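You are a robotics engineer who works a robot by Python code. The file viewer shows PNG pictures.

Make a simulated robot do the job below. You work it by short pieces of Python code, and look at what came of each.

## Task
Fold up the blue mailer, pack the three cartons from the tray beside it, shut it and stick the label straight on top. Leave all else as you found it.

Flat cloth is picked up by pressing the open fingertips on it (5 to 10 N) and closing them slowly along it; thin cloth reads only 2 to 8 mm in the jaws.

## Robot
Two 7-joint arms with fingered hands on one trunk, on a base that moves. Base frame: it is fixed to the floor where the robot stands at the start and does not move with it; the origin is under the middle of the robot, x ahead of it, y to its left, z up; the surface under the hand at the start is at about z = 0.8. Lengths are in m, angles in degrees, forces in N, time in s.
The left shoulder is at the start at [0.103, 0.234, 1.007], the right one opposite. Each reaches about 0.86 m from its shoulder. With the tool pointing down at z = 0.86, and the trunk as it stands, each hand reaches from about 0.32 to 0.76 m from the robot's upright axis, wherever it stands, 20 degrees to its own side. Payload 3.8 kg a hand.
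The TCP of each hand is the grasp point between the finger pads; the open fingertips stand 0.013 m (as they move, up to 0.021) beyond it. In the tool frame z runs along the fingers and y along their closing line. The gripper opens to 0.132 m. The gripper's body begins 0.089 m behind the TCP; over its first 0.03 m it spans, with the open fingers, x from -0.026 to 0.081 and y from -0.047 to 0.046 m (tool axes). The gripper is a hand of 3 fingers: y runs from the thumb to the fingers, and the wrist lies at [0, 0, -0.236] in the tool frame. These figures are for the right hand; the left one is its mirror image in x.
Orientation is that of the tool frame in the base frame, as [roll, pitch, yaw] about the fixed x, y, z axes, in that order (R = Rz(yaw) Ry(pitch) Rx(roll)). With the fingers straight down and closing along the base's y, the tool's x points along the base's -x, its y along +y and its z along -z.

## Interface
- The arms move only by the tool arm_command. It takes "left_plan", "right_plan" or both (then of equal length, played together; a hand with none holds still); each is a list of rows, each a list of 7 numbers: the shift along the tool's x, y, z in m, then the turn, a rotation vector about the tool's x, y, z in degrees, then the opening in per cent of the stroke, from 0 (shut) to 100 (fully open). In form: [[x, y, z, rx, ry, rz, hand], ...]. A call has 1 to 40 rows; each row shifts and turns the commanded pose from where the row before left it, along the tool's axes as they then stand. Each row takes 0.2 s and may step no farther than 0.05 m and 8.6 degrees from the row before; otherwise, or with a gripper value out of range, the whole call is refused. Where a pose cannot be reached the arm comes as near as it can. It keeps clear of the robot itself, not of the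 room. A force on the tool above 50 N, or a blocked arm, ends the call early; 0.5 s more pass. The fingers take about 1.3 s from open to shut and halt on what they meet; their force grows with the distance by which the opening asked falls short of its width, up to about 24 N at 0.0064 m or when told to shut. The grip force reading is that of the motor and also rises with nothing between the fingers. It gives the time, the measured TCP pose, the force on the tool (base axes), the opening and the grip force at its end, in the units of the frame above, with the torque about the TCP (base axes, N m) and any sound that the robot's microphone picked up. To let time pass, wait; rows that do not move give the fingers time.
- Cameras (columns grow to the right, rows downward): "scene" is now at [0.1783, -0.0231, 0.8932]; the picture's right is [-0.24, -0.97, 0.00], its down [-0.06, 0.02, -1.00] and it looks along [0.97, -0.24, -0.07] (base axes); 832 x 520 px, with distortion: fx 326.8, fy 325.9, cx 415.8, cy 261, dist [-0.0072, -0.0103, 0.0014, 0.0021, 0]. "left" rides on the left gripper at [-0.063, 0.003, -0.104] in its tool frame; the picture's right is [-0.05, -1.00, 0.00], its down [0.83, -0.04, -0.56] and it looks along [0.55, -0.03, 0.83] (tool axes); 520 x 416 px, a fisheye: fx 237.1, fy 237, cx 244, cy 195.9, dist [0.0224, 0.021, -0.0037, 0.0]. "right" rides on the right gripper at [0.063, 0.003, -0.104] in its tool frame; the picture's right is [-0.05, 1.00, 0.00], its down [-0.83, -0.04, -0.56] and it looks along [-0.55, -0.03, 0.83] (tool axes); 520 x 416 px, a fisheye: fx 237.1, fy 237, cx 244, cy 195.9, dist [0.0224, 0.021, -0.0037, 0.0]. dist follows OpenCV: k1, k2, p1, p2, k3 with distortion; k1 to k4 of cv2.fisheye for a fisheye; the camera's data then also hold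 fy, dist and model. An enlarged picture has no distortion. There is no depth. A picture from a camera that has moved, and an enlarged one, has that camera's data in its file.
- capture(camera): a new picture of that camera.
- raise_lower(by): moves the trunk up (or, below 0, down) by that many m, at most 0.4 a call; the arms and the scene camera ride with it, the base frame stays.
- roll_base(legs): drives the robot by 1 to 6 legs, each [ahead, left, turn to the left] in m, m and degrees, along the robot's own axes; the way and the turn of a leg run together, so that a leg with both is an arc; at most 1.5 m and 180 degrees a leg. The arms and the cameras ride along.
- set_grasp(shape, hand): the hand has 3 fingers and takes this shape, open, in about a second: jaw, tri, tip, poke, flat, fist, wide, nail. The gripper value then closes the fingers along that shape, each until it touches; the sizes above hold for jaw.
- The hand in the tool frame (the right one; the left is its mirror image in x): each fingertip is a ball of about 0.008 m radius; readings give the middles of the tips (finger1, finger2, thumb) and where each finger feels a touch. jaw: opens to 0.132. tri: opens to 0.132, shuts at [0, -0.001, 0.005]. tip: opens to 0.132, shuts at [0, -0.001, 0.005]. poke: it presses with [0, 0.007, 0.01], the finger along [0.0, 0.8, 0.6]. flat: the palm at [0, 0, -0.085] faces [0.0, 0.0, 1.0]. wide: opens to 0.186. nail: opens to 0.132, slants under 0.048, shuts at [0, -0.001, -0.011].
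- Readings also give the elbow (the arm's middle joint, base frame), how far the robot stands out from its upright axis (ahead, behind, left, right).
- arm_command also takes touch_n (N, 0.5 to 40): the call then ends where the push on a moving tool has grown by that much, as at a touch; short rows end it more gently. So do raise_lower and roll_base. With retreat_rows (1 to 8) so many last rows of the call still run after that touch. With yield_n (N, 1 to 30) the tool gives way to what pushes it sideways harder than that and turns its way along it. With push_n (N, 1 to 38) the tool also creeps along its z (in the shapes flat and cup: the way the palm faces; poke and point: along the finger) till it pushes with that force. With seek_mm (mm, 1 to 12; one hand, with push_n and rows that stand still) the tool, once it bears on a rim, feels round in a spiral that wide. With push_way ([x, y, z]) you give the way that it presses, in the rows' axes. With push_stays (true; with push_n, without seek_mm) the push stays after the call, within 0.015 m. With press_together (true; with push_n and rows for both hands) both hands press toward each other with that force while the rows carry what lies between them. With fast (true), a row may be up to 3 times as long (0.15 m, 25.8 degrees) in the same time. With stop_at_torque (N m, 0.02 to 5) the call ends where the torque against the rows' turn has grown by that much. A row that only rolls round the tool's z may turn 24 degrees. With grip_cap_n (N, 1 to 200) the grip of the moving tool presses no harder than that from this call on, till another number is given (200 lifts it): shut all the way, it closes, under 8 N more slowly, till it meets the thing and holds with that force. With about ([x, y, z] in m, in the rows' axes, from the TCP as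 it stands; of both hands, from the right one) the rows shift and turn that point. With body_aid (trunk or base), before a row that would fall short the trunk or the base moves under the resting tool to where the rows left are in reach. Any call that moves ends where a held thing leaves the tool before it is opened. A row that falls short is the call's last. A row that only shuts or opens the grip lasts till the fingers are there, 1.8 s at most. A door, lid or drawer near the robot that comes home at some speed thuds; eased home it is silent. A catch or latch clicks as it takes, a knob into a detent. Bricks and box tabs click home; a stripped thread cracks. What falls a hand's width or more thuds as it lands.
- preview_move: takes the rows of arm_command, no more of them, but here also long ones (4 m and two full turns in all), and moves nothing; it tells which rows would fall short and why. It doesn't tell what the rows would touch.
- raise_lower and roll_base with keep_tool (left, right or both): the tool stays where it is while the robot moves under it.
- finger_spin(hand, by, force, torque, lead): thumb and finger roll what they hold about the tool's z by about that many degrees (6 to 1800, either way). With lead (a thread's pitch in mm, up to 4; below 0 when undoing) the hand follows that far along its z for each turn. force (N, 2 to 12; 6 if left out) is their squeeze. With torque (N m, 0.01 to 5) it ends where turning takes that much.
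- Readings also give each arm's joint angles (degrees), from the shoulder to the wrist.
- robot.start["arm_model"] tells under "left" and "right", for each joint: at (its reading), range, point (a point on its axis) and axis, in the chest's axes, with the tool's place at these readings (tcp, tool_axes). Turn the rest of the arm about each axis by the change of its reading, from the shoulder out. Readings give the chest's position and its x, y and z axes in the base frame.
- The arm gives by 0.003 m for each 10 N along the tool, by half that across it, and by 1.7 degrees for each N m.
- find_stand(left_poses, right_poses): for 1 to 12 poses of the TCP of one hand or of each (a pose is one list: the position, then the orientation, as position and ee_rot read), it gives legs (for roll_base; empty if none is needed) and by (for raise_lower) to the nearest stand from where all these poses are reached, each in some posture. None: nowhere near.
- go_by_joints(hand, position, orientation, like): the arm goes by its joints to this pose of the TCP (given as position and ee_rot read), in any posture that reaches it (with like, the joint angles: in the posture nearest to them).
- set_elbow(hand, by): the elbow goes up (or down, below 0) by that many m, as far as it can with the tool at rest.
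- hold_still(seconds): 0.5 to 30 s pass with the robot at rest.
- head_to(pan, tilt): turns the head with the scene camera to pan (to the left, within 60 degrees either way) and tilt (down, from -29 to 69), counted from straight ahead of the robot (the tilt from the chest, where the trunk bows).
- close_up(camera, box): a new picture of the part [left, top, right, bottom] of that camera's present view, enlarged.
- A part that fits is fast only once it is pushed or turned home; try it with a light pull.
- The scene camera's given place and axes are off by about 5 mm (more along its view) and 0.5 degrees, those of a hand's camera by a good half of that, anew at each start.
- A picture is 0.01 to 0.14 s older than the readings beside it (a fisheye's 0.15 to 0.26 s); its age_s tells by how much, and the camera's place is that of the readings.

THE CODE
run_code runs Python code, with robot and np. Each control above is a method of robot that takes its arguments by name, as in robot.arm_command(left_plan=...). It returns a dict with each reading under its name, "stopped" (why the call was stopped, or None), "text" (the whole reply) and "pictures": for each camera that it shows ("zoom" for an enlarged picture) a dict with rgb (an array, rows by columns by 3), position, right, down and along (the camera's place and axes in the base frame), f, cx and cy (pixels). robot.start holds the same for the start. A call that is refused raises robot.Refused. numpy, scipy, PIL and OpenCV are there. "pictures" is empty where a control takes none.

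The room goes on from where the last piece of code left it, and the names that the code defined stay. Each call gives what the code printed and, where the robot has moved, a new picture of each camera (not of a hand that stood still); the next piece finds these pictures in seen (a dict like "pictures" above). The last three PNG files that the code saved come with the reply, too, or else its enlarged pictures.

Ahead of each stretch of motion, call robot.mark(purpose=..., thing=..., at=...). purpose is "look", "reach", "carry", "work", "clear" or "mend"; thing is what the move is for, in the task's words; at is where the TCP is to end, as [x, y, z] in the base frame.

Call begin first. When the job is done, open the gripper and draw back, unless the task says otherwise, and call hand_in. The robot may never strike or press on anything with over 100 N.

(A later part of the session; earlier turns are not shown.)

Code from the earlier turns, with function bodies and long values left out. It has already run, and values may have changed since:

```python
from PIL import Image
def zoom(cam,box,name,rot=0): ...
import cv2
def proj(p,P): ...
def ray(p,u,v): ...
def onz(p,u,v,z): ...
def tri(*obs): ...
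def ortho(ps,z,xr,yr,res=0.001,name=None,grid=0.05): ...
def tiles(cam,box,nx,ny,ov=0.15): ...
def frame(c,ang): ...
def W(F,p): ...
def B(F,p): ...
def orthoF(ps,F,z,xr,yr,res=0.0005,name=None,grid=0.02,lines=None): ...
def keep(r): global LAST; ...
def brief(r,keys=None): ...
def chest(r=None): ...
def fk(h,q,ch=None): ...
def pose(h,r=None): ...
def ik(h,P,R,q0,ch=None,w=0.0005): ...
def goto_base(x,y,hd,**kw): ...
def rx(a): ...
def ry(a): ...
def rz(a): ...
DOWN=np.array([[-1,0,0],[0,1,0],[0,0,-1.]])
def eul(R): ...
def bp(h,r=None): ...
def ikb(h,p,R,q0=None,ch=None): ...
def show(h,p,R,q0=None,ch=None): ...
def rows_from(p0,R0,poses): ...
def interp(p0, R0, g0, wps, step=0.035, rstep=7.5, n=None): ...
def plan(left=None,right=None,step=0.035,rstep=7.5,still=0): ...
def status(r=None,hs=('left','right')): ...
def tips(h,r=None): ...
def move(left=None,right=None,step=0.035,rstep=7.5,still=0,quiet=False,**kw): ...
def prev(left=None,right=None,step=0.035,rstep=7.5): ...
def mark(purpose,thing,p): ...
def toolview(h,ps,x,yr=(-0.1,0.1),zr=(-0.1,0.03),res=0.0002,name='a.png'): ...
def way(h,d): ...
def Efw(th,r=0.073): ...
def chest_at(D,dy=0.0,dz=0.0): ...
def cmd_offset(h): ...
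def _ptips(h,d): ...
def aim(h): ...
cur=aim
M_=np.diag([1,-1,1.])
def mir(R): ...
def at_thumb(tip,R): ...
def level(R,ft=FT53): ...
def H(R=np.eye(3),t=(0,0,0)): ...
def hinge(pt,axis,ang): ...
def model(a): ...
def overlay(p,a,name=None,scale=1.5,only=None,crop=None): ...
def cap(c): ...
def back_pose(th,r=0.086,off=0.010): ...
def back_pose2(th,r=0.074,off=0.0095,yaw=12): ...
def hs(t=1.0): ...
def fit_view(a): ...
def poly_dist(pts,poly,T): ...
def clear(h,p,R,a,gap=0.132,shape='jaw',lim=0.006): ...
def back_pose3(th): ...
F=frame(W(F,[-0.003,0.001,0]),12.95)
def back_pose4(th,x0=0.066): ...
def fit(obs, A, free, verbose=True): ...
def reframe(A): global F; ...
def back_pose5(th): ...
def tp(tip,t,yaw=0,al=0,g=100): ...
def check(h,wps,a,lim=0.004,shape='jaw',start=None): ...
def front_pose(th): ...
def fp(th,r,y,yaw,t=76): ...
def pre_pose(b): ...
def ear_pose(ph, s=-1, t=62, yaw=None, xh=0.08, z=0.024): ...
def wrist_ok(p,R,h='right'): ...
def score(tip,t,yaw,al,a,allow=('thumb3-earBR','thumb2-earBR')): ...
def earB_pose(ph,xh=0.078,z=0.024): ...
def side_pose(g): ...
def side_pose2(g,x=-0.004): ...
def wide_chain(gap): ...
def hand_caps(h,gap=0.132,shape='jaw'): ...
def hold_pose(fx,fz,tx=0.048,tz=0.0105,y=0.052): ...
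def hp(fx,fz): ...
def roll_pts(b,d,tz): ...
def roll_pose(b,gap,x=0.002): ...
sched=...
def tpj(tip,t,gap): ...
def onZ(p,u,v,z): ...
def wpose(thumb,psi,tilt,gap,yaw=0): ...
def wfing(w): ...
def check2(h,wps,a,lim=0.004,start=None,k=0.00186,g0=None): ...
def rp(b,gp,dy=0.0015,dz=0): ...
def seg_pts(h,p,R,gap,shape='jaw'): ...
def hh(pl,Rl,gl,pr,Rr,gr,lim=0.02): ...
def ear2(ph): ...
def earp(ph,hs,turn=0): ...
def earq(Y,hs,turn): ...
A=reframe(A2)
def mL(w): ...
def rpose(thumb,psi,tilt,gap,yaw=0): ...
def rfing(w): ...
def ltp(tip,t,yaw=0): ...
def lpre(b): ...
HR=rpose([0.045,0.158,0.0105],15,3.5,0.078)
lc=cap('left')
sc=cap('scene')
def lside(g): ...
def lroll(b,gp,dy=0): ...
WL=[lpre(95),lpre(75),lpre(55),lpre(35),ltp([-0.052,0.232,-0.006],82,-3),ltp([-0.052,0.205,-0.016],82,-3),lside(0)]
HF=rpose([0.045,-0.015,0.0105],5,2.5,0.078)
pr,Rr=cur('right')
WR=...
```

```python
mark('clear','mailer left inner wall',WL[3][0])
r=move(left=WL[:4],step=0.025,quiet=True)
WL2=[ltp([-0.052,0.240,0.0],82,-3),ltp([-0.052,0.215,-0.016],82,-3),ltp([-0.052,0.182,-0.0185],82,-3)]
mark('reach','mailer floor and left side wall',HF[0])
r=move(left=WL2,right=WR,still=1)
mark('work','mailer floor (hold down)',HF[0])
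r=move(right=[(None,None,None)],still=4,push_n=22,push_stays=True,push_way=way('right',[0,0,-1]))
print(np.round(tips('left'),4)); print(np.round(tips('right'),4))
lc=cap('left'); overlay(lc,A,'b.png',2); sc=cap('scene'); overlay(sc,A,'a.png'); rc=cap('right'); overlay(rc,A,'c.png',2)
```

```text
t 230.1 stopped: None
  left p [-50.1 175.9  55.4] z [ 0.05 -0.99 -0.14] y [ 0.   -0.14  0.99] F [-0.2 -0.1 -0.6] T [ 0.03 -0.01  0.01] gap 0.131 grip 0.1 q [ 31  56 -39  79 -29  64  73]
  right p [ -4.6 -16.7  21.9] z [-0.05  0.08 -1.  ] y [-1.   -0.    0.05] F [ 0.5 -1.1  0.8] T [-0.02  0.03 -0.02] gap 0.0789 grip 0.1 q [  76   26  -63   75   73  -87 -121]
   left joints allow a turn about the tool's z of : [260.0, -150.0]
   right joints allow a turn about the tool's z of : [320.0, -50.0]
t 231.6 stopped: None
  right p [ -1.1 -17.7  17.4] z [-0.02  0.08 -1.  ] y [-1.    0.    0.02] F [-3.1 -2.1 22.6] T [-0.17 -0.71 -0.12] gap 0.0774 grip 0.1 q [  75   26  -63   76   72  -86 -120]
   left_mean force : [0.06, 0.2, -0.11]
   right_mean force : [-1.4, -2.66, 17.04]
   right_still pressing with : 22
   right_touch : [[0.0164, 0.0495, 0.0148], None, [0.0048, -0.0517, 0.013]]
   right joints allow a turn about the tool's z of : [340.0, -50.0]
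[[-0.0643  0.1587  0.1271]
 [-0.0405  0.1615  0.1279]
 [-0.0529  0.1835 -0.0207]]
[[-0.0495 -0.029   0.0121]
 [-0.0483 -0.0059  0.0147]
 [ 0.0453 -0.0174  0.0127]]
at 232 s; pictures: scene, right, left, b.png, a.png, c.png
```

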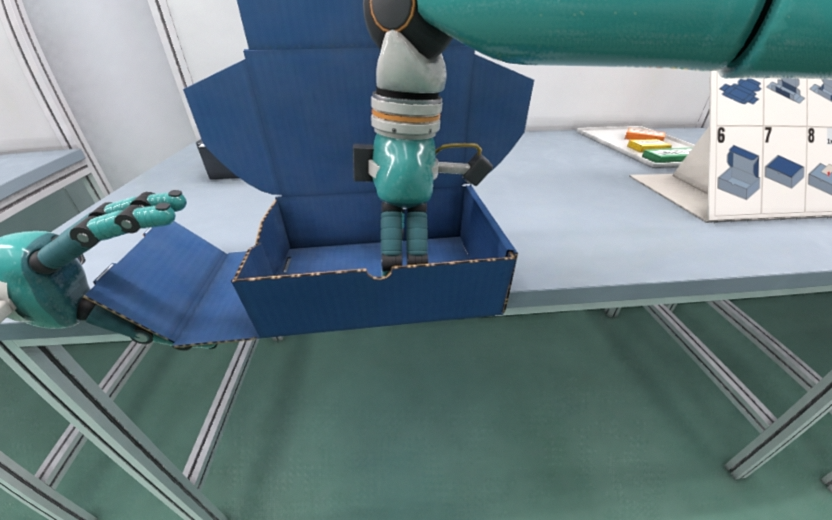

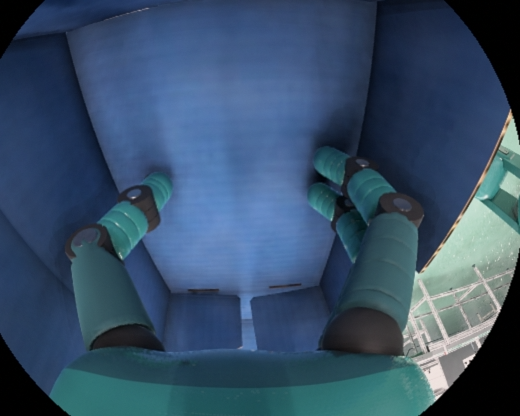

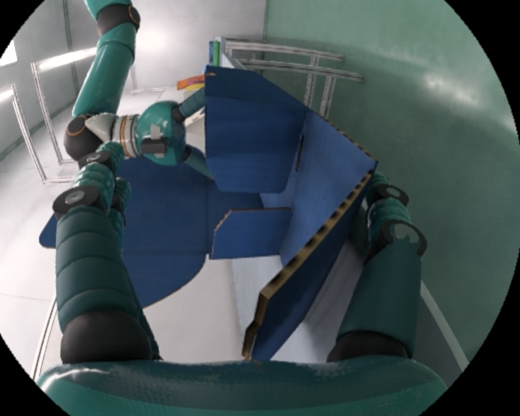

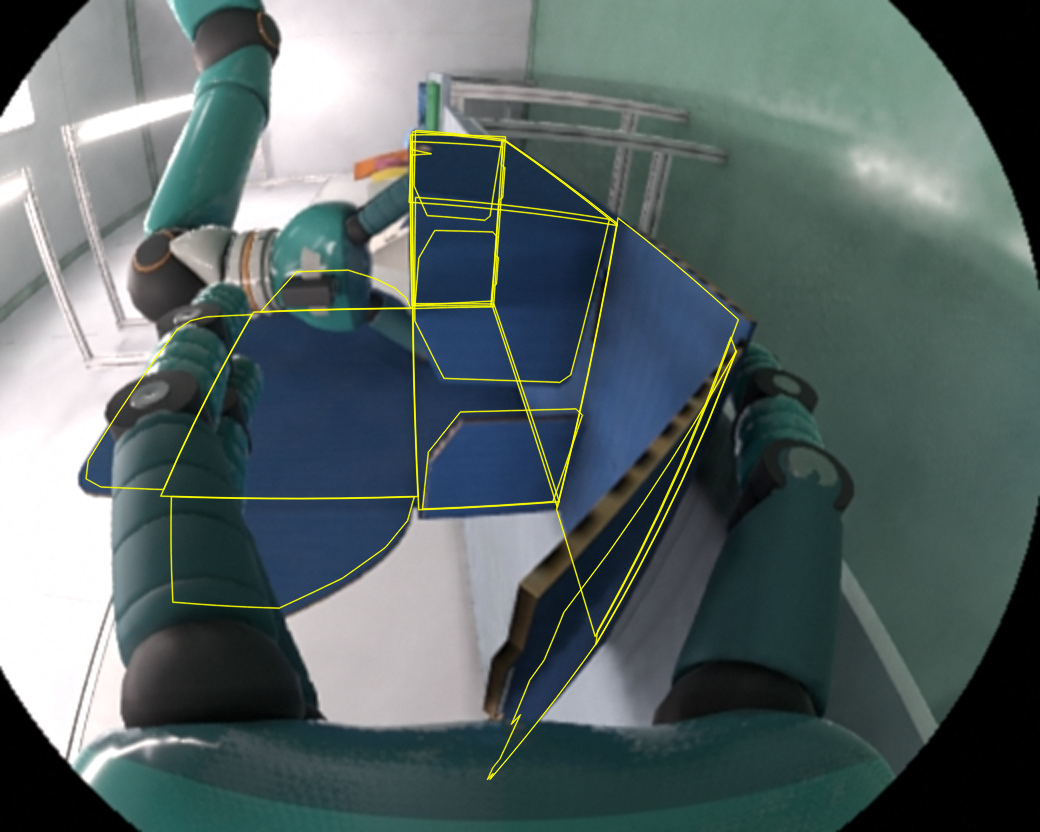

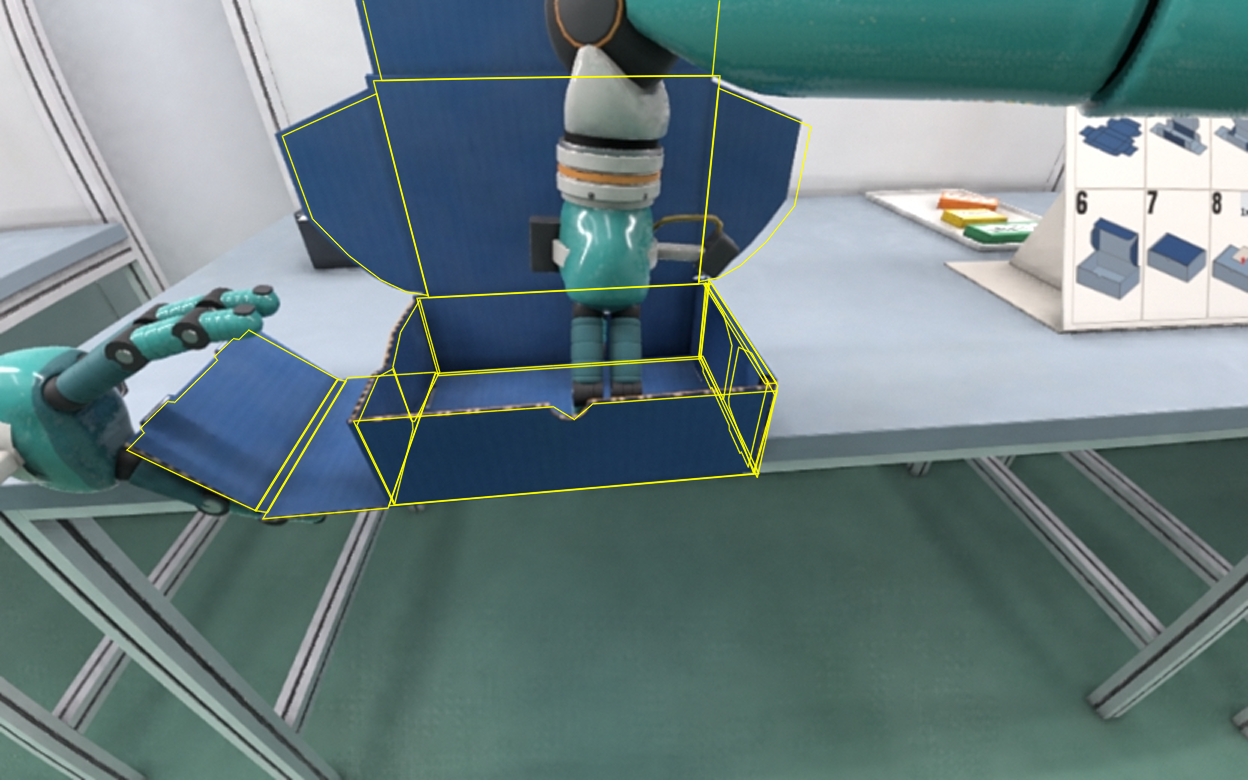

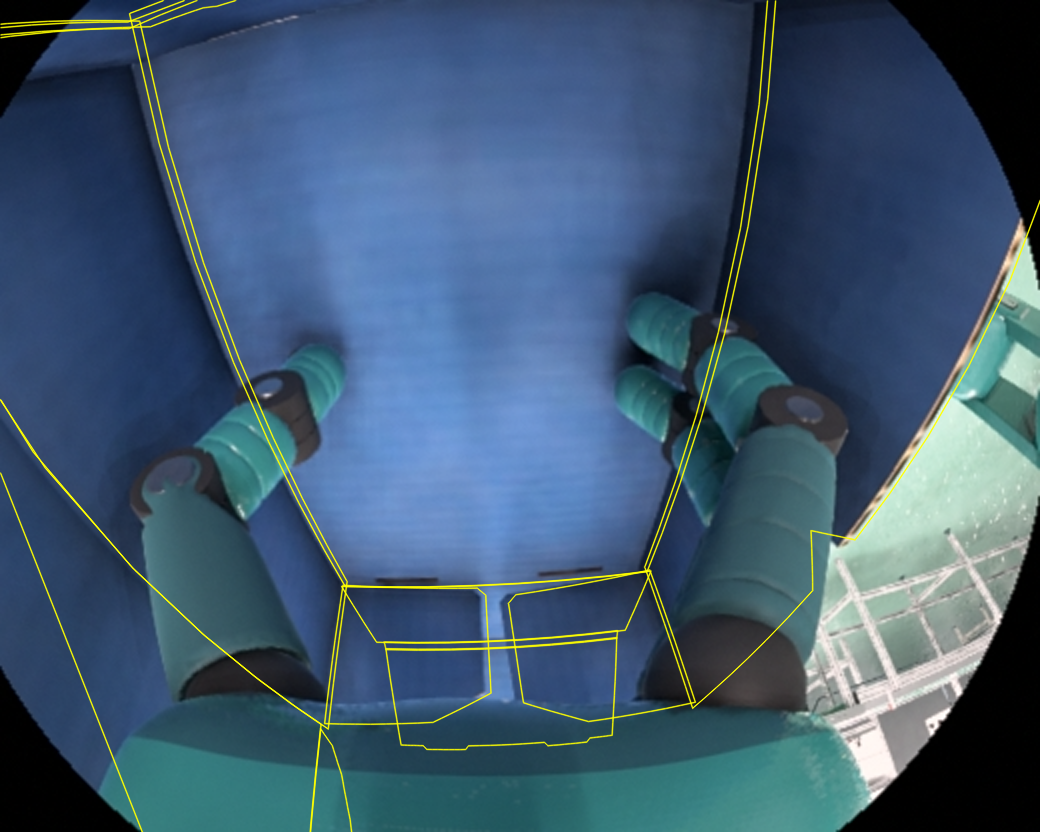

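```python
A=reframe(dict(A,y=0.002,innerL=50,stripL=25))
WL=[lside(g) for g in (6,14,22,30,40,50,60,70,80,89)]
prev(left=WL+[lroll(b,gp) for b,gp in sched[::2]],step=0.05,rstep=8.5)
mark('work','mailer left side wall (fold up)',WL[-1][0])
r=move(left=WL,step=0.014,still=2)
status(hs=('right',)); print(np.round(tips('left'),4))
A.update(sideL=88,earFL=90,earBL=90)
lc=cap('left'); overlay(lc,A,'b.png',2); sc=cap('scene'); overlay(sc,A,'a.png'); zr=zoom('right',[150,260,350,360],'c.png')
```

```text
centre in bench frame [0.032  0.0242 0.    ] turned 1.8
22 rows; every row is in reach
left fingertips at the last pose, as now bent (base frame): [[0.36, -0.15, 0.829], [0.383, -0.144, 0.83], [0.334, -0.004, 0.85]]
t 235.4 stopped: None
  left p [ -1.6 113.  125.8] z [-0.   -0.95 -0.31] y [ 0.   -0.31  0.95] F [-0.3  2.5 -1.2] T [0.11 0.05 0.02] gap 0.132 grip 0.1 q [ 50  58 -47  84 -37  56  92]
   left_mean force : [-1.11, 1.91, -0.67]
   left_touch : [None, None, [-0.0002, -0.0728, 0.0121]]
   right_mean force : [-2.42, -3.77, 21.23]
   right_still pressing with : 22
   right_touch : [[0.0161, 0.0488, 0.0142], None, [0.0053, -0.0527, 0.0126]]
   left joints allow a turn about the tool's z of : [280.0, -140.0]
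t 235.4 stopped: None
  right p [ -3.  -19.2  18.2] z [-0.02  0.09 -1.  ] y [-1.    0.    0.02] F [-2.3 -2.6 20.9] T [-0.18 -0.61 -0.23] gap 0.0782 grip 0.0 q [  75   26  -63   76   72  -86 -120]
   left_mean force : [-1.11, 1.91, -0.67]
   left_touch : [None, None, [-0.0002, -0.0728, 0.0121]]
   right_mean force : [-2.42, -3.77, 21.23]
   right_still pressing with : 22
   right_touch : [[0.0161, 0.0488, 0.0142], None, [0.0053, -0.0527, 0.0126]]
   left joints allow a turn about the tool's z of : [280.0, -140.0]
[[-0.0131  0.0842  0.1943]
 [ 0.0108  0.0856  0.1952]
 [-0.0013  0.1326  0.0526]]
at 235 s; pictures: scene, left, b.png, a.png, c.png
```

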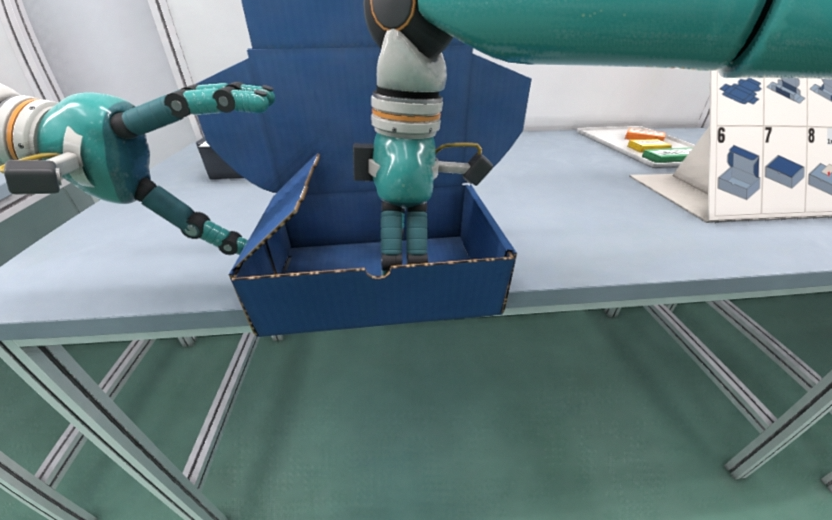

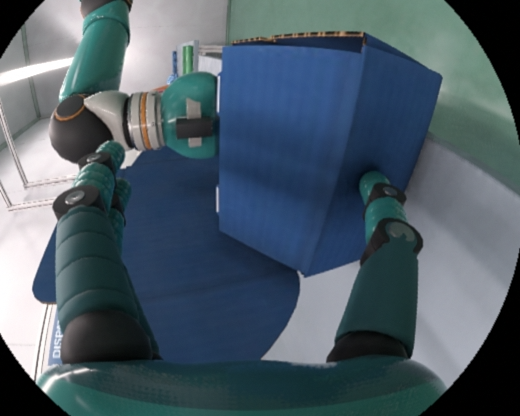

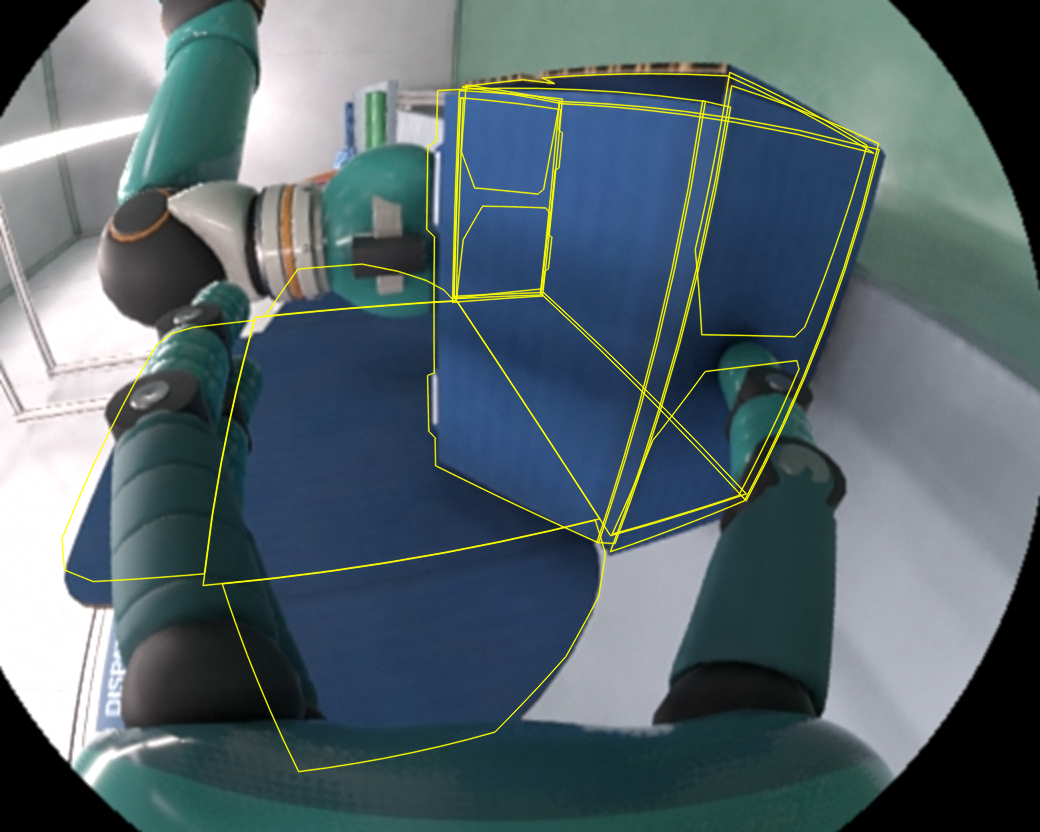

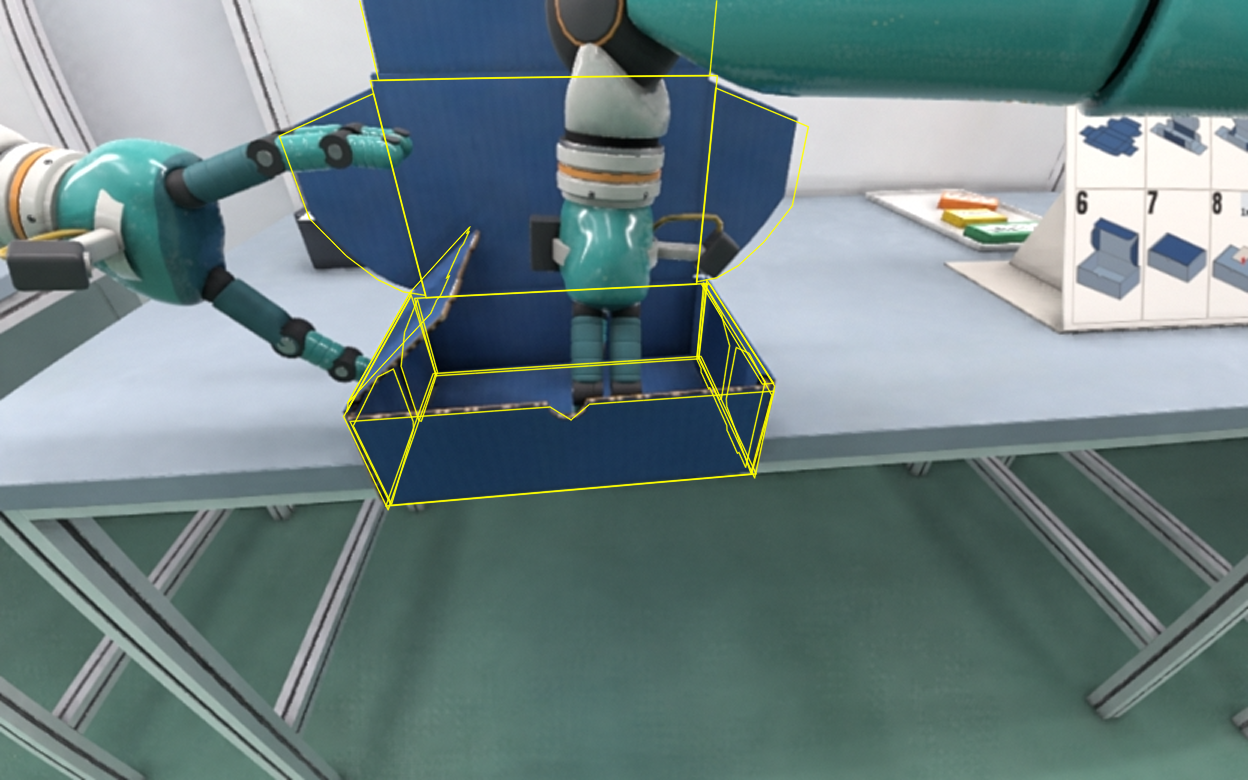

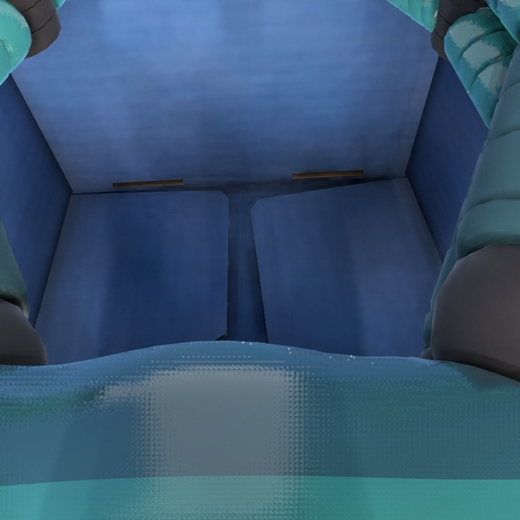

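```python
def ltpj(tip,t,gap): return mL(tpj(M_@np.array(tip,float),t,gap))
Tl=[0,0.1290,0.052]
pre=[ltpj(Tl,t,gp) for t,gp in ((70,0.124),(68.5,0.116),(67,0.108),(65,0.100),(63,0.092),(61.5,0.083))]
WL=pre+[lroll(b,gp,-0.0015) for b,gp in sched[:5]]
mark('work','mailer left inner wall (roll over)',lroll(146,0.034)[0])
r=move(left=WL,still=0,grip_cap_n=15)
print(np.round(tips('left'),4))
if abs(tips('left')[2][1]-0.130)<0.005:
    r=move(left=[lroll(b,gp,-0.0015) for b,gp in sched[5:9]]+[lroll(148,0.033,-0.0015)],still=1,touch_n=9)
    print(np.round(tips('left'),4)); status(hs=('right',))
A.update(sideL=90,innerL=148,stripL=70)
lc=cap('left'); overlay(lc,A,'b.png',2); sc=cap('scene'); overlay(sc,A,'a.png'); zr=zoom('right',[150,260,350,360],'c.png')
```

```text
t 238.8 stopped: None
  left p [-1.  98.  71.2] z [-0.   -0.52 -0.85] y [ 0.   -0.85  0.52] F [0.  4.  0.3] T [-0.01  0.04  0.01] gap 0.0586 grip 4.6 q [ 77  59 -75  94 -74  53 133]
   left_touch : [[-0.0111, 0.0354, 0.0133], [0.012, 0.0353, 0.0129], [0.0006, -0.033, 0.0078]]
   right_still pressing with : 22
   right_touch : [[0.0156, 0.0491, 0.014], None, [0.0048, -0.053, 0.0124]]
   left joints allow a turn about the tool's z of : [300.0, -40.0]
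[[-0.0126  0.065   0.0857]
 [ 0.0104  0.0647  0.0864]
 [-0.0011  0.1291  0.0476]]
t 240.6 stopped: None
  left p [1.000e-01 1.021e+02 4.920e+01] z [ 0.01  0.03 -1.  ] y [ 0.   -1.   -0.03] F [0.5 1.  2.6] T [-0.03  0.01 -0.03] gap 0.0399 grip 7.6 q [ 92  43 -90  88 -90  73 156]
   left_touch : [[-0.0113, 0.0224, 0.0086], [0.0107, 0.0219, 0.0089], [-0.0006, -0.0192, 0.0024]]
   right_still pressing with : 22
   right_touch : [[0.0159, 0.0485, 0.0137], None, [0.0051, -0.0519, 0.0128]]
   left joints allow a turn about the tool's z of : [320.0, -10.0]
[[-0.0115  0.0758  0.0428]
 [ 0.012   0.0746  0.0432]
 [ 0.0004  0.1295  0.0471]]
t 240.6 stopped: None
  right p [ -2.7 -19.3  17.9] z [-0.02  0.09 -1.  ] y [-1.    0.    0.02] F [-2.6 -2.6 22.4] T [-0.21 -0.55 -0.17] gap 0.078 grip 0.0 q [  75   26  -63   76   72  -86 -120]
   left_touch : [[-0.0113, 0.0224, 0.0086], [0.0107, 0.0219, 0.0089], [-0.0006, -0.0192, 0.0024]]
   right_still pressing with : 22
   right_touch : [[0.0159, 0.0485, 0.0137], None, [0.0051, -0.0519, 0.0128]]
   left joints allow a turn about the tool's z of : [320.0, -10.0]
at 241 s; pictures: scene, left, b.png, a.png, c.png
```

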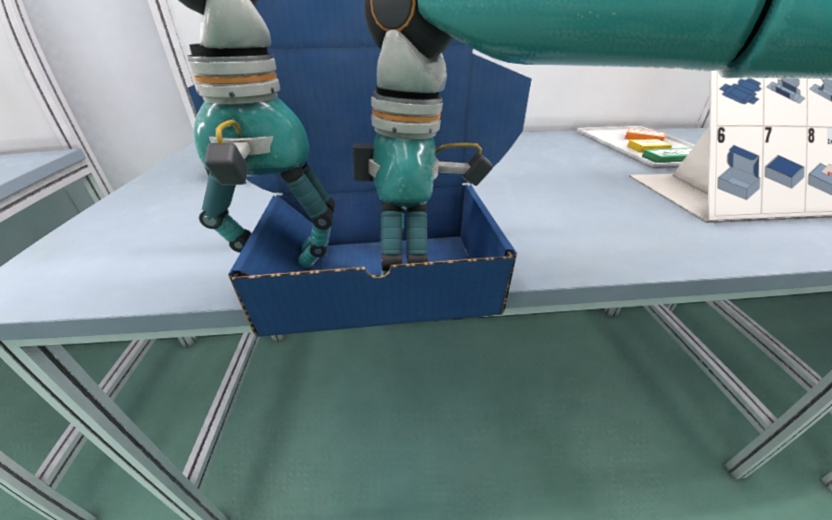

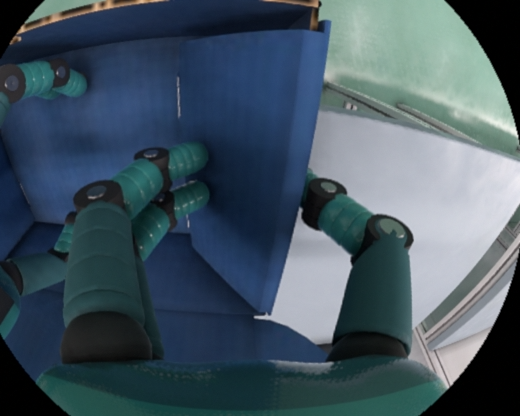

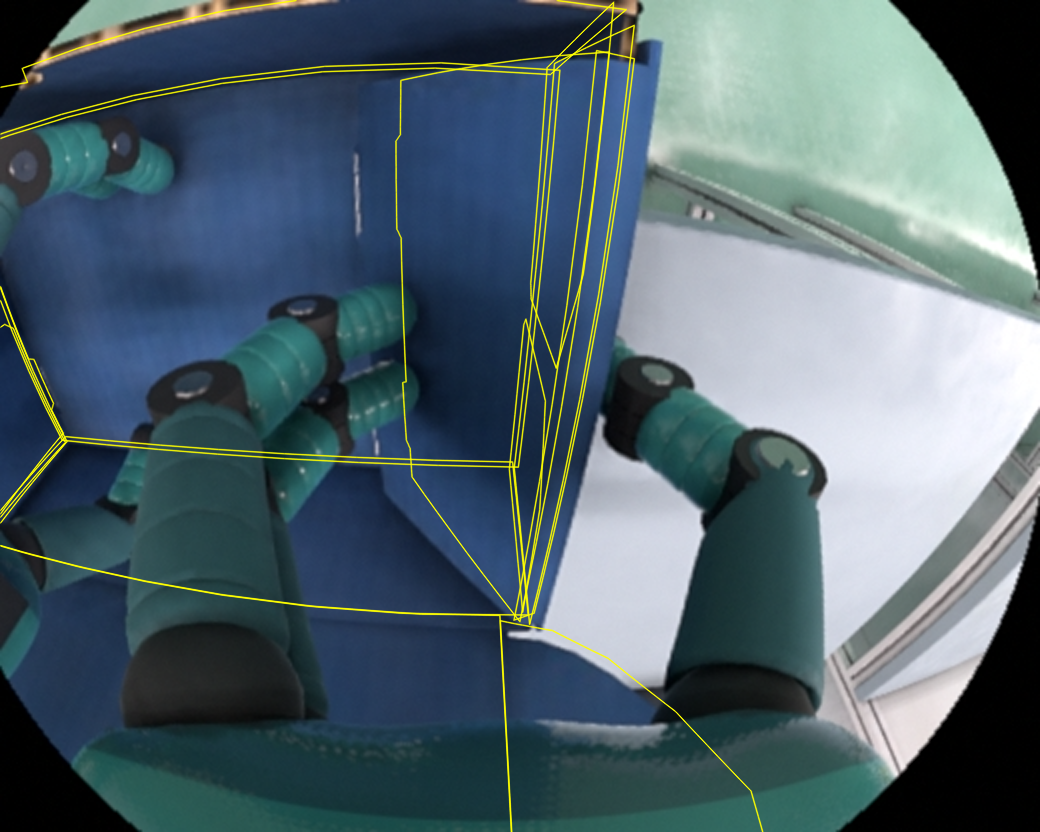

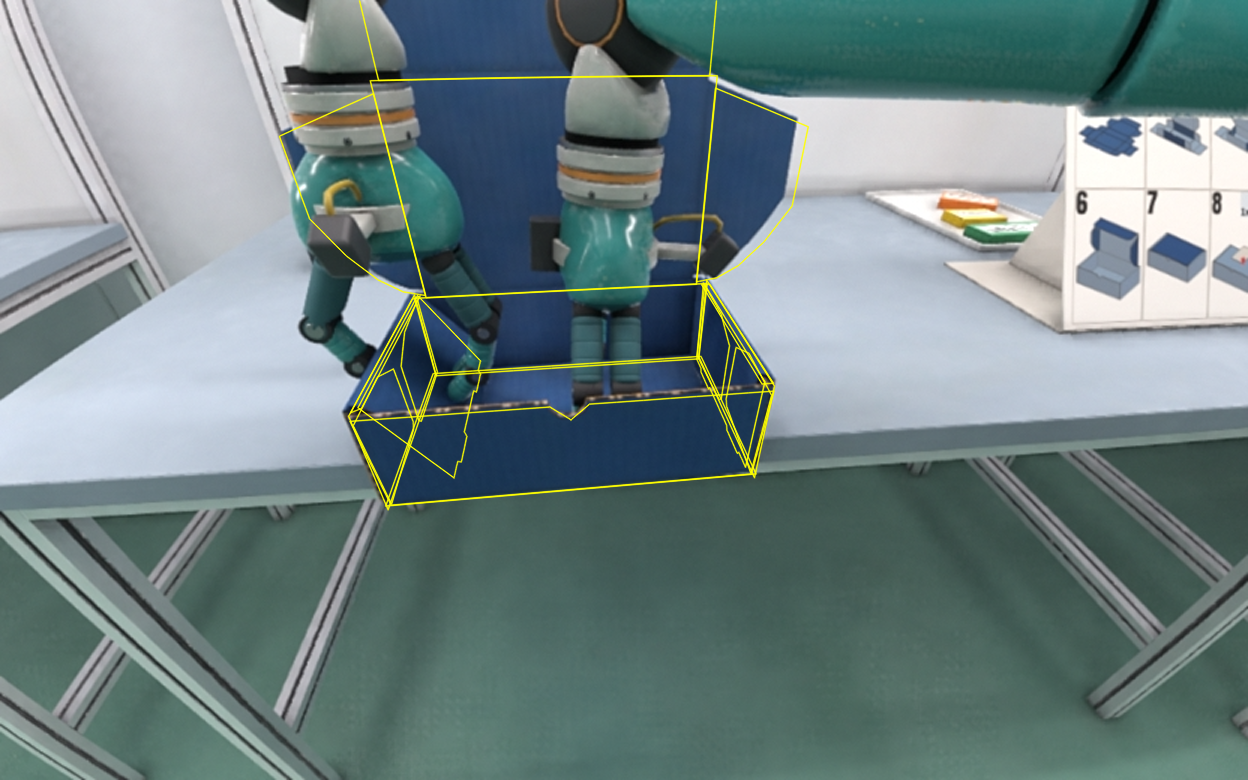

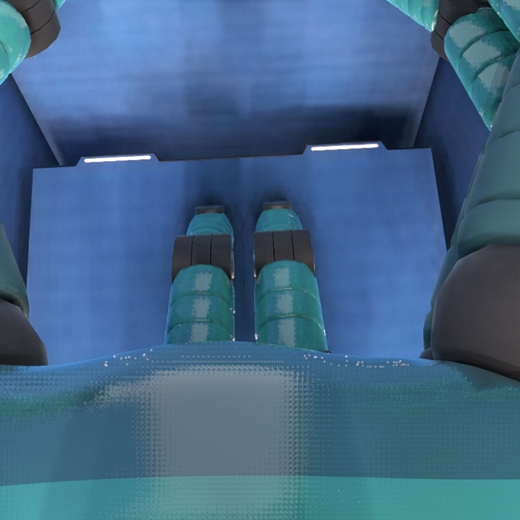

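```python
RL0=mir(DOWN); RL3=mir(rx(-3)@DOWN)
ws=[(np.array([0,0.1035,0.042]),RL3,0.033/0.00186),(np.array([0,0.1055,0.035]),RL3,0.029/0.00186),(np.array([0,0.1075,0.028]),mir(rx(-1)@DOWN),0.025/0.00186)]
prev(left=ws)
mark('work','mailer left inner wall (press against the ears)',[0,0.1165,0.027])
r=move(left=ws,still=2,grip_cap_n=200); print(np.round(tips('left'),4))
gp=tips('left')[2][1]-tips('left')[:2,1].mean()-0.017; print(gp)
if gp<0.032:
    r=move(left=[(np.array([0,0.111,0.027]),RL0,0.017/0.00186),(np.array([0,0.1145,0.027]),mir(rx(2)@DOWN),0.008/0.00186),(np.array([0,0.1165,0.027]),mir(rx(4)@DOWN),0)],still=3); print(np.round(tips('left'),4))
A.update(innerL=180,stripL=78)
zr=zoom('right',[170,260,330,340],'c.png'); zl=zoom('left',[170,0,350,340],'b.png')
```

```text
3 rows; every row is in reach
left fingertips at the last pose, as now bent (base frame): [[0.348, -0.108, 0.822], [0.372, -0.102, 0.822], [0.346, -0.052, 0.825]]
t 242.1 stopped: None
  left p [ -0.5 108.7  31.6] z [ 0.    0.02 -1.  ] y [ 0.   -1.   -0.02] F [-0.5  5.  12.8] T [0.03 0.03 0.03] gap 0.0272 grip 11.5 q [ 91  43 -90  87 -91  71 155]
   left_mean force : [-2.72, 4.96, 11.4]
   left_touch : [[-0.0124, 0.0124, 0.0063], [0.0119, 0.0111, 0.0053], [-0.0002, -0.0142, 0.0029]]
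   right_mean force : [-0.69, -2.84, 21.63]
   right_still pressing with : 22
   right_touch : [[0.0164, 0.0484, 0.0133], None, [0.0049, -0.0532, 0.013]]
   left joints allow a turn about the tool's z of : [320.0, -10.0]
[[-0.0127  0.0917  0.0275]
 [ 0.0119  0.0917  0.0286]
 [-0.0008  0.1283  0.029 ]]
0.01958852988473929
t 243.6 stopped: None
  left p [  0.7 113.8  32.4] z [ 0.01 -0.07 -1.  ] y [ 0.   -1.    0.07] F [-1.6  0.8  9. ] T [-0.01 -0.02 -0.01] gap 0.0245 grip 24.6 q [ 88  47 -88  89 -90  67 152]
   left_mean force : [-1.87, -0.67, 9.7]
   left_touch : [[-0.0116, 0.0118, 0.0051], [0.0111, 0.0122, 0.0036], [0.0001, -0.0092, 0.0021]]
   right_mean force : [-0.33, -1.98, 22.58]
   right_still pressing with : 22
   right_touch : [[0.016, 0.0493, 0.0139], None, [0.0039, -0.053, 0.0133]]
   left joints allow a turn about the tool's z of : [320.0, -20.0]
[[-0.0116  0.0965  0.0299]
 [ 0.013   0.0966  0.0311]
 [ 0.001   0.1285  0.0295]]
at 244 s; pictures: scene, left, c.png, b.png
```

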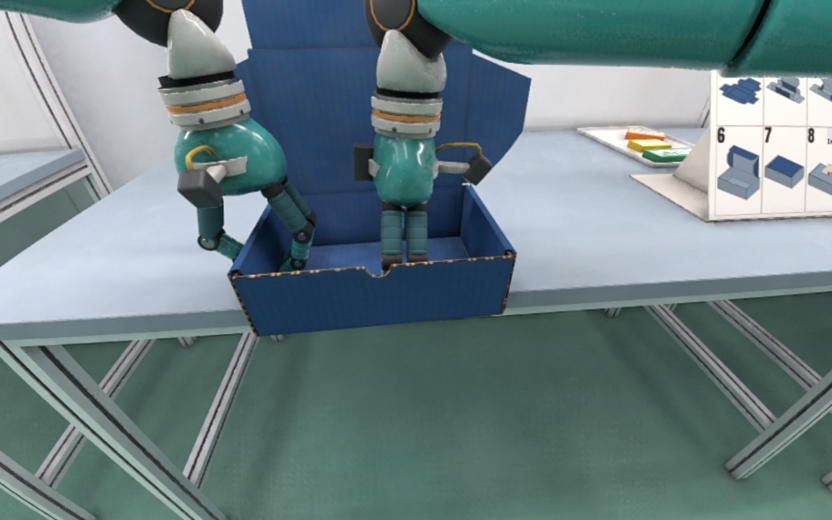

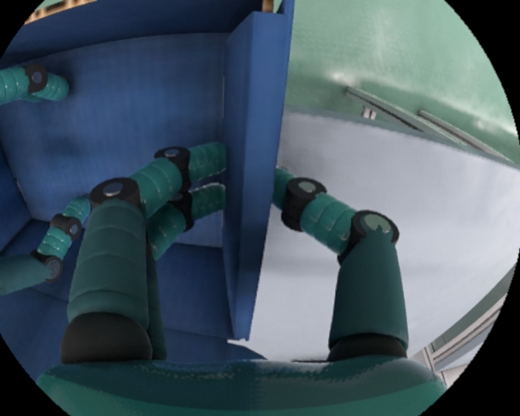

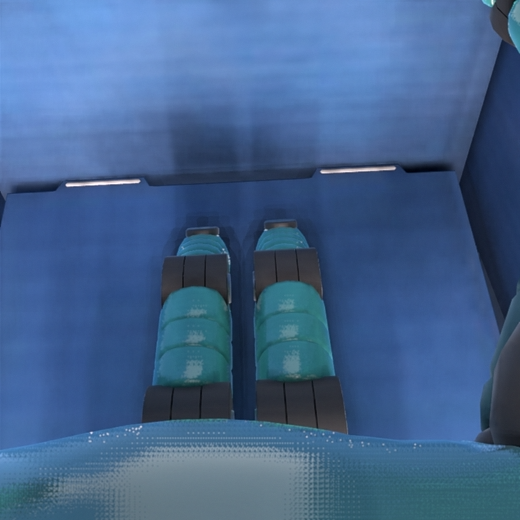

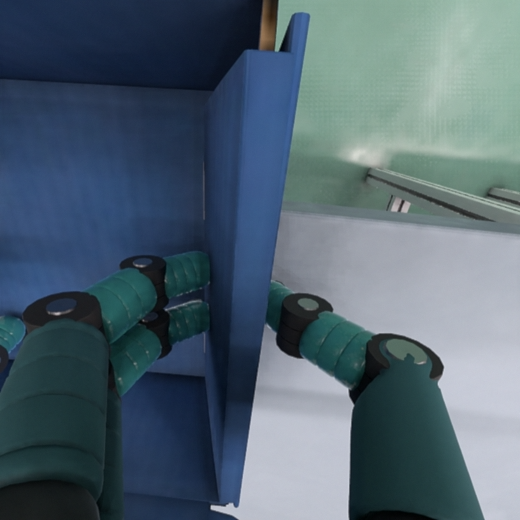

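```python
r=move(left=[(np.array([0,0.1165,0.031]),mir(rx(5)@DOWN),0),(np.array([0,0.1165,0.035]),mir(rx(6)@DOWN),0)],still=4); print(np.round(tips('left'),4))
zr=zoom('right',[170,260,330,340],'c.png'); zl=zoom('left',[170,0,350,340],'b.png'); zs=zoom('scene',[210,245,270,300],'a.png')
```

```text
t 245.9 stopped: None
  left p [  0.7 117.3  32.1] z [-0.01 -0.1  -1.  ] y [-0.  -1.   0.1] F [-0.3  8.   0. ] T [ 0.08  0.01 -0.03] gap 0.0144 grip 23.9 q [ 88  48 -88  90 -89  66 151]
   left_mean force : [-1.75, 7.29, 0.26]
   left_touch : [[-0.0125, 0.0027, 0.0019], [0.0101, 0.0033, 0.0023], [-0.0003, -0.0057, 0.0032]]
   right_mean force : [-1.51, -3.55, 21.16]
   right_still pressing with : 22
   right_touch : [[0.0155, 0.0503, 0.0142], None, [0.0051, -0.0524, 0.0132]]
   left joints allow a turn about the tool's z of : [320.0, -20.0]
[[-0.0114  0.1081  0.0304]
 [ 0.0131  0.1076  0.031 ]
 [ 0.0008  0.1285  0.029 ]]
at 246 s; pictures: scene, left, c.png, b.png, a.png
```

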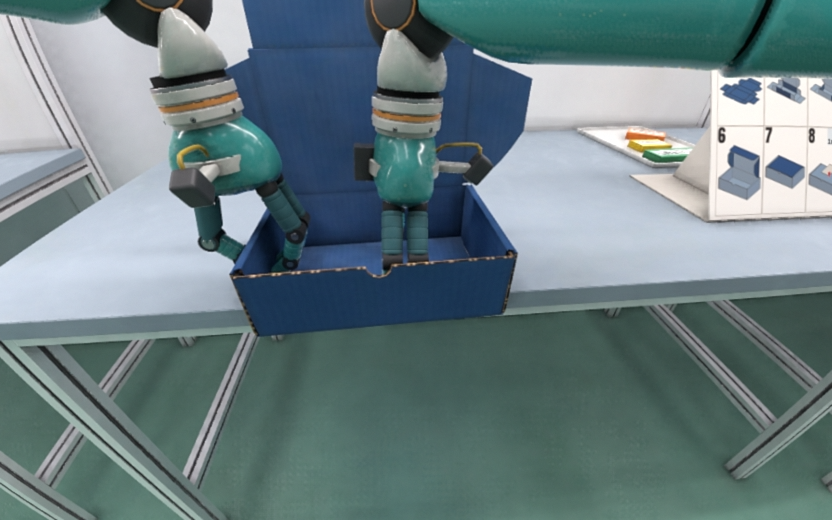

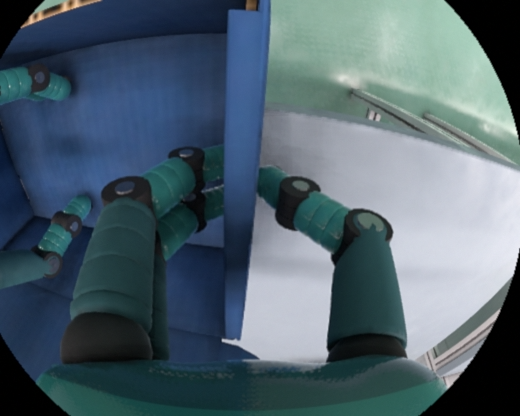

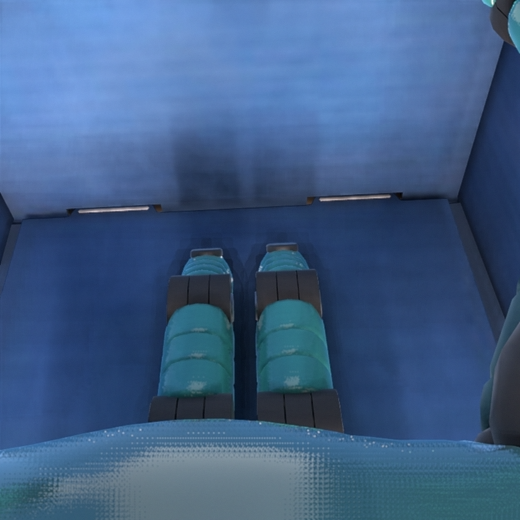

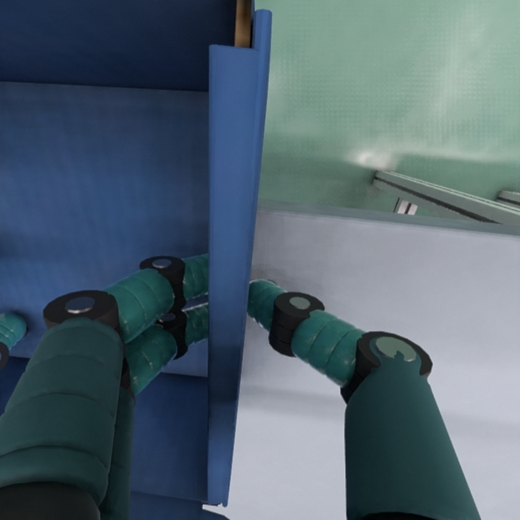

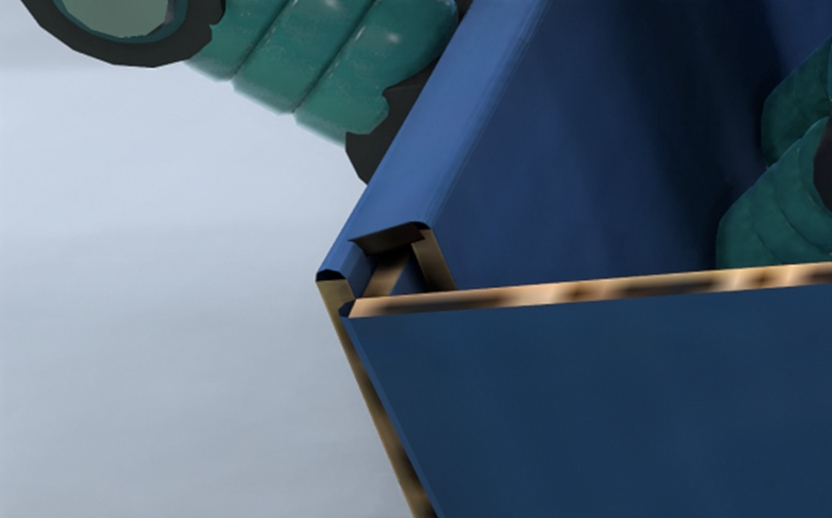

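```python
pl,Rl=cur('left'); plm=bp('left')[0]
wl=[(np.array([0,0.1185,0.031]),mir(rx(12)@DOWN),0)]
pr,Rr=cur('right')
WR=[(pr+[-0.002,-0.002,0.05],Rr,None),rpose([0.045,-0.005,0.098],15,4,0.085),rpose([0.052,0.05,0.108],45,4,0.120),rpose([0.055,0.104,0.106],65,4,0.132),rpose([0.056,0.1145,0.096],65,4,0.132)]
check2('right',WR,A,lim=0.005,k=0.00132)
for w in WR[2:]: print(hh(wl[0][0],wl[0][1],0.01,w[0],w[1],w[2]*0.00132,0.03))
print([ (np.round([P_.mean(0) for n,P_,rad in seg_pts('right',w[0],w[1],0.1) if n=='cam2'][0],3)) for w in WR])
prev(left=wl,right=WR)
```

```text
0 [-0.005 -0.02   0.016] {'fing3-floor': 2, 'thumb3-floor': -1, 'thumb3-table': 2}
   6 [-0.006 -0.016  0.076] {'thumb1-lid': 5}
   7 [-0.006 -0.013  0.086] {'thumb1-lid': 4, 'thumb2-lid': 5}
   8 [-0.006 -0.01   0.095] {'thumb1-lid': 4, 'thumb2-lid': 4}
   9 [-0.006 -0.007  0.105] {'thumb1-lid': 3, 'thumb2-lid': 3}
   10 [-0.007 -0.001  0.106] {'thumb1-lid': 4, 'thumb2-lid': 4}
   11 [-0.009  0.006  0.108] {'thumb1-lid': 5}
{}
{'cam2|fing3': 16, 'box|thumb3': 19, 'cam2|fing2': 24, 'fing1|thumb3': 24, 'cam|fing3': 24, 'fing1|thumb2': 24}
{'cam2|fing3': 15, 'cam2|fing2': 17, 'box|thumb3': 18, 'cam|fing3': 21, 'fing1|thumb2': 22, 'fing1|thumb3': 23}
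[array([-0.004, -0.098,  0.158]), array([-0.001, -0.1  ,  0.192]), array([-0.011, -0.08 ,  0.143]), array([-0.014, -0.03 ,  0.095]), array([-0.013, -0.02 ,  0.085])]
12 rows; every row is in reach
left fingertips at the last pose, as now bent (base frame): [[0.341, -0.08, 0.83], [0.364, -0.074, 0.831], [0.348, -0.057, 0.827]]
right fingertips at the last pose, as now bent (base frame): [[0.29, -0.101, 0.888], [0.288, -0.091, 0.91], [0.38, -0.067, 0.897]]
at 246 s; pictures: scene
```

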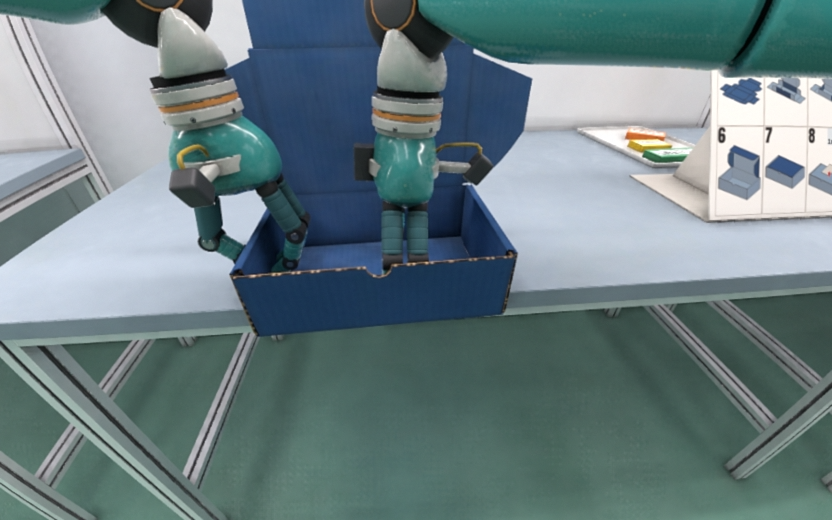

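```python
wl=[(np.array([0,0.1185,0.030]),mir(rx(14)@DOWN),0)]
WR[-2]=rpose([0.054,0.104,0.106],65,6,0.132); WR[-1]=rpose([0.055,0.1145,0.096],65,6,0.132); WR[1]=rpose([0.042,-0.005,0.098],15,4,0.085)
print(hh(wl[0][0],wl[0][1],0.01,WR[-1][0],WR[-1][1],0.132,0.03))
mark('reach','mailer left inner wall (press its top)',WR[-1][0])
r=move(left=wl,right=WR,still=1,grip_cap_n=13)
print(np.round(tips('left'),4)); print(np.round(tips('right'),4))
zl=zoom('left',[190,300,300,370],'c.png')
im=overlay(zl,A,None,1,only=('stripL','sideL','back'))
tl=tips('right')[2]
for d in ([0,0,0],[0,0.008,0],[-0.008,0,0],[0,0,-0.008],[0,0,-0.016]):
    uv=proj(zl,W(F,tl+d)); print(np.round(uv)); cv2.circle(im,tuple(int(v) for v in uv),4,(255,0,0),-1)
Image.fromarray(im).save('c.png')
```

```text
{'cam2|fing3': 17, 'box|thumb3': 18, 'fing1|thumb2': 22, 'fing1|thumb3': 23, 'cam2|fing2': 23, 'cam|fing3': 25}
t 248.8 stopped: None
  left p [  1.3 117.4  33.1] z [-0.   -0.24 -0.97] y [-0.   -0.97  0.24] F [-0.  -1.3  4.6] T [0.05 0.02 0.04] gap 0.0122 grip 13.1 q [ 83  53 -84  91 -86  60 145]
  right p [-19.3 103.1 100.2] z [-0.11  0.9  -0.42] y [-0.99 -0.1   0.04] F [-0.9  0.2 -0.2] T [-0.02 -0.   -0.04] gap 0.1321 grip 0.1 q [  55   21  -36   76   98  -64 -152]
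   left_touch : [[-0.0124, 0.0058, 0.0034], [0.0105, 0.0061, 0.0018], [0.0, -0.0047, 0.0032]]
   left joints allow a turn about the tool's z of : [310.0, -30.0]
   right joints allow a turn about the tool's z of : [350.0, -20.0]
[[-0.0101  0.105   0.0324]
 [ 0.013   0.1061  0.0331]
 [ 0.0012  0.1264  0.0288]]
[[-0.093   0.0953  0.0906]
 [-0.0938  0.1051  0.1124]
 [ 0.0547  0.1144  0.0953]]
[ 77. 278.]
[146. 300.]
[ 73. 245.]
[104. 203.]
[129. 137.]
at 249 s; pictures: scene, right, left, c.png
```

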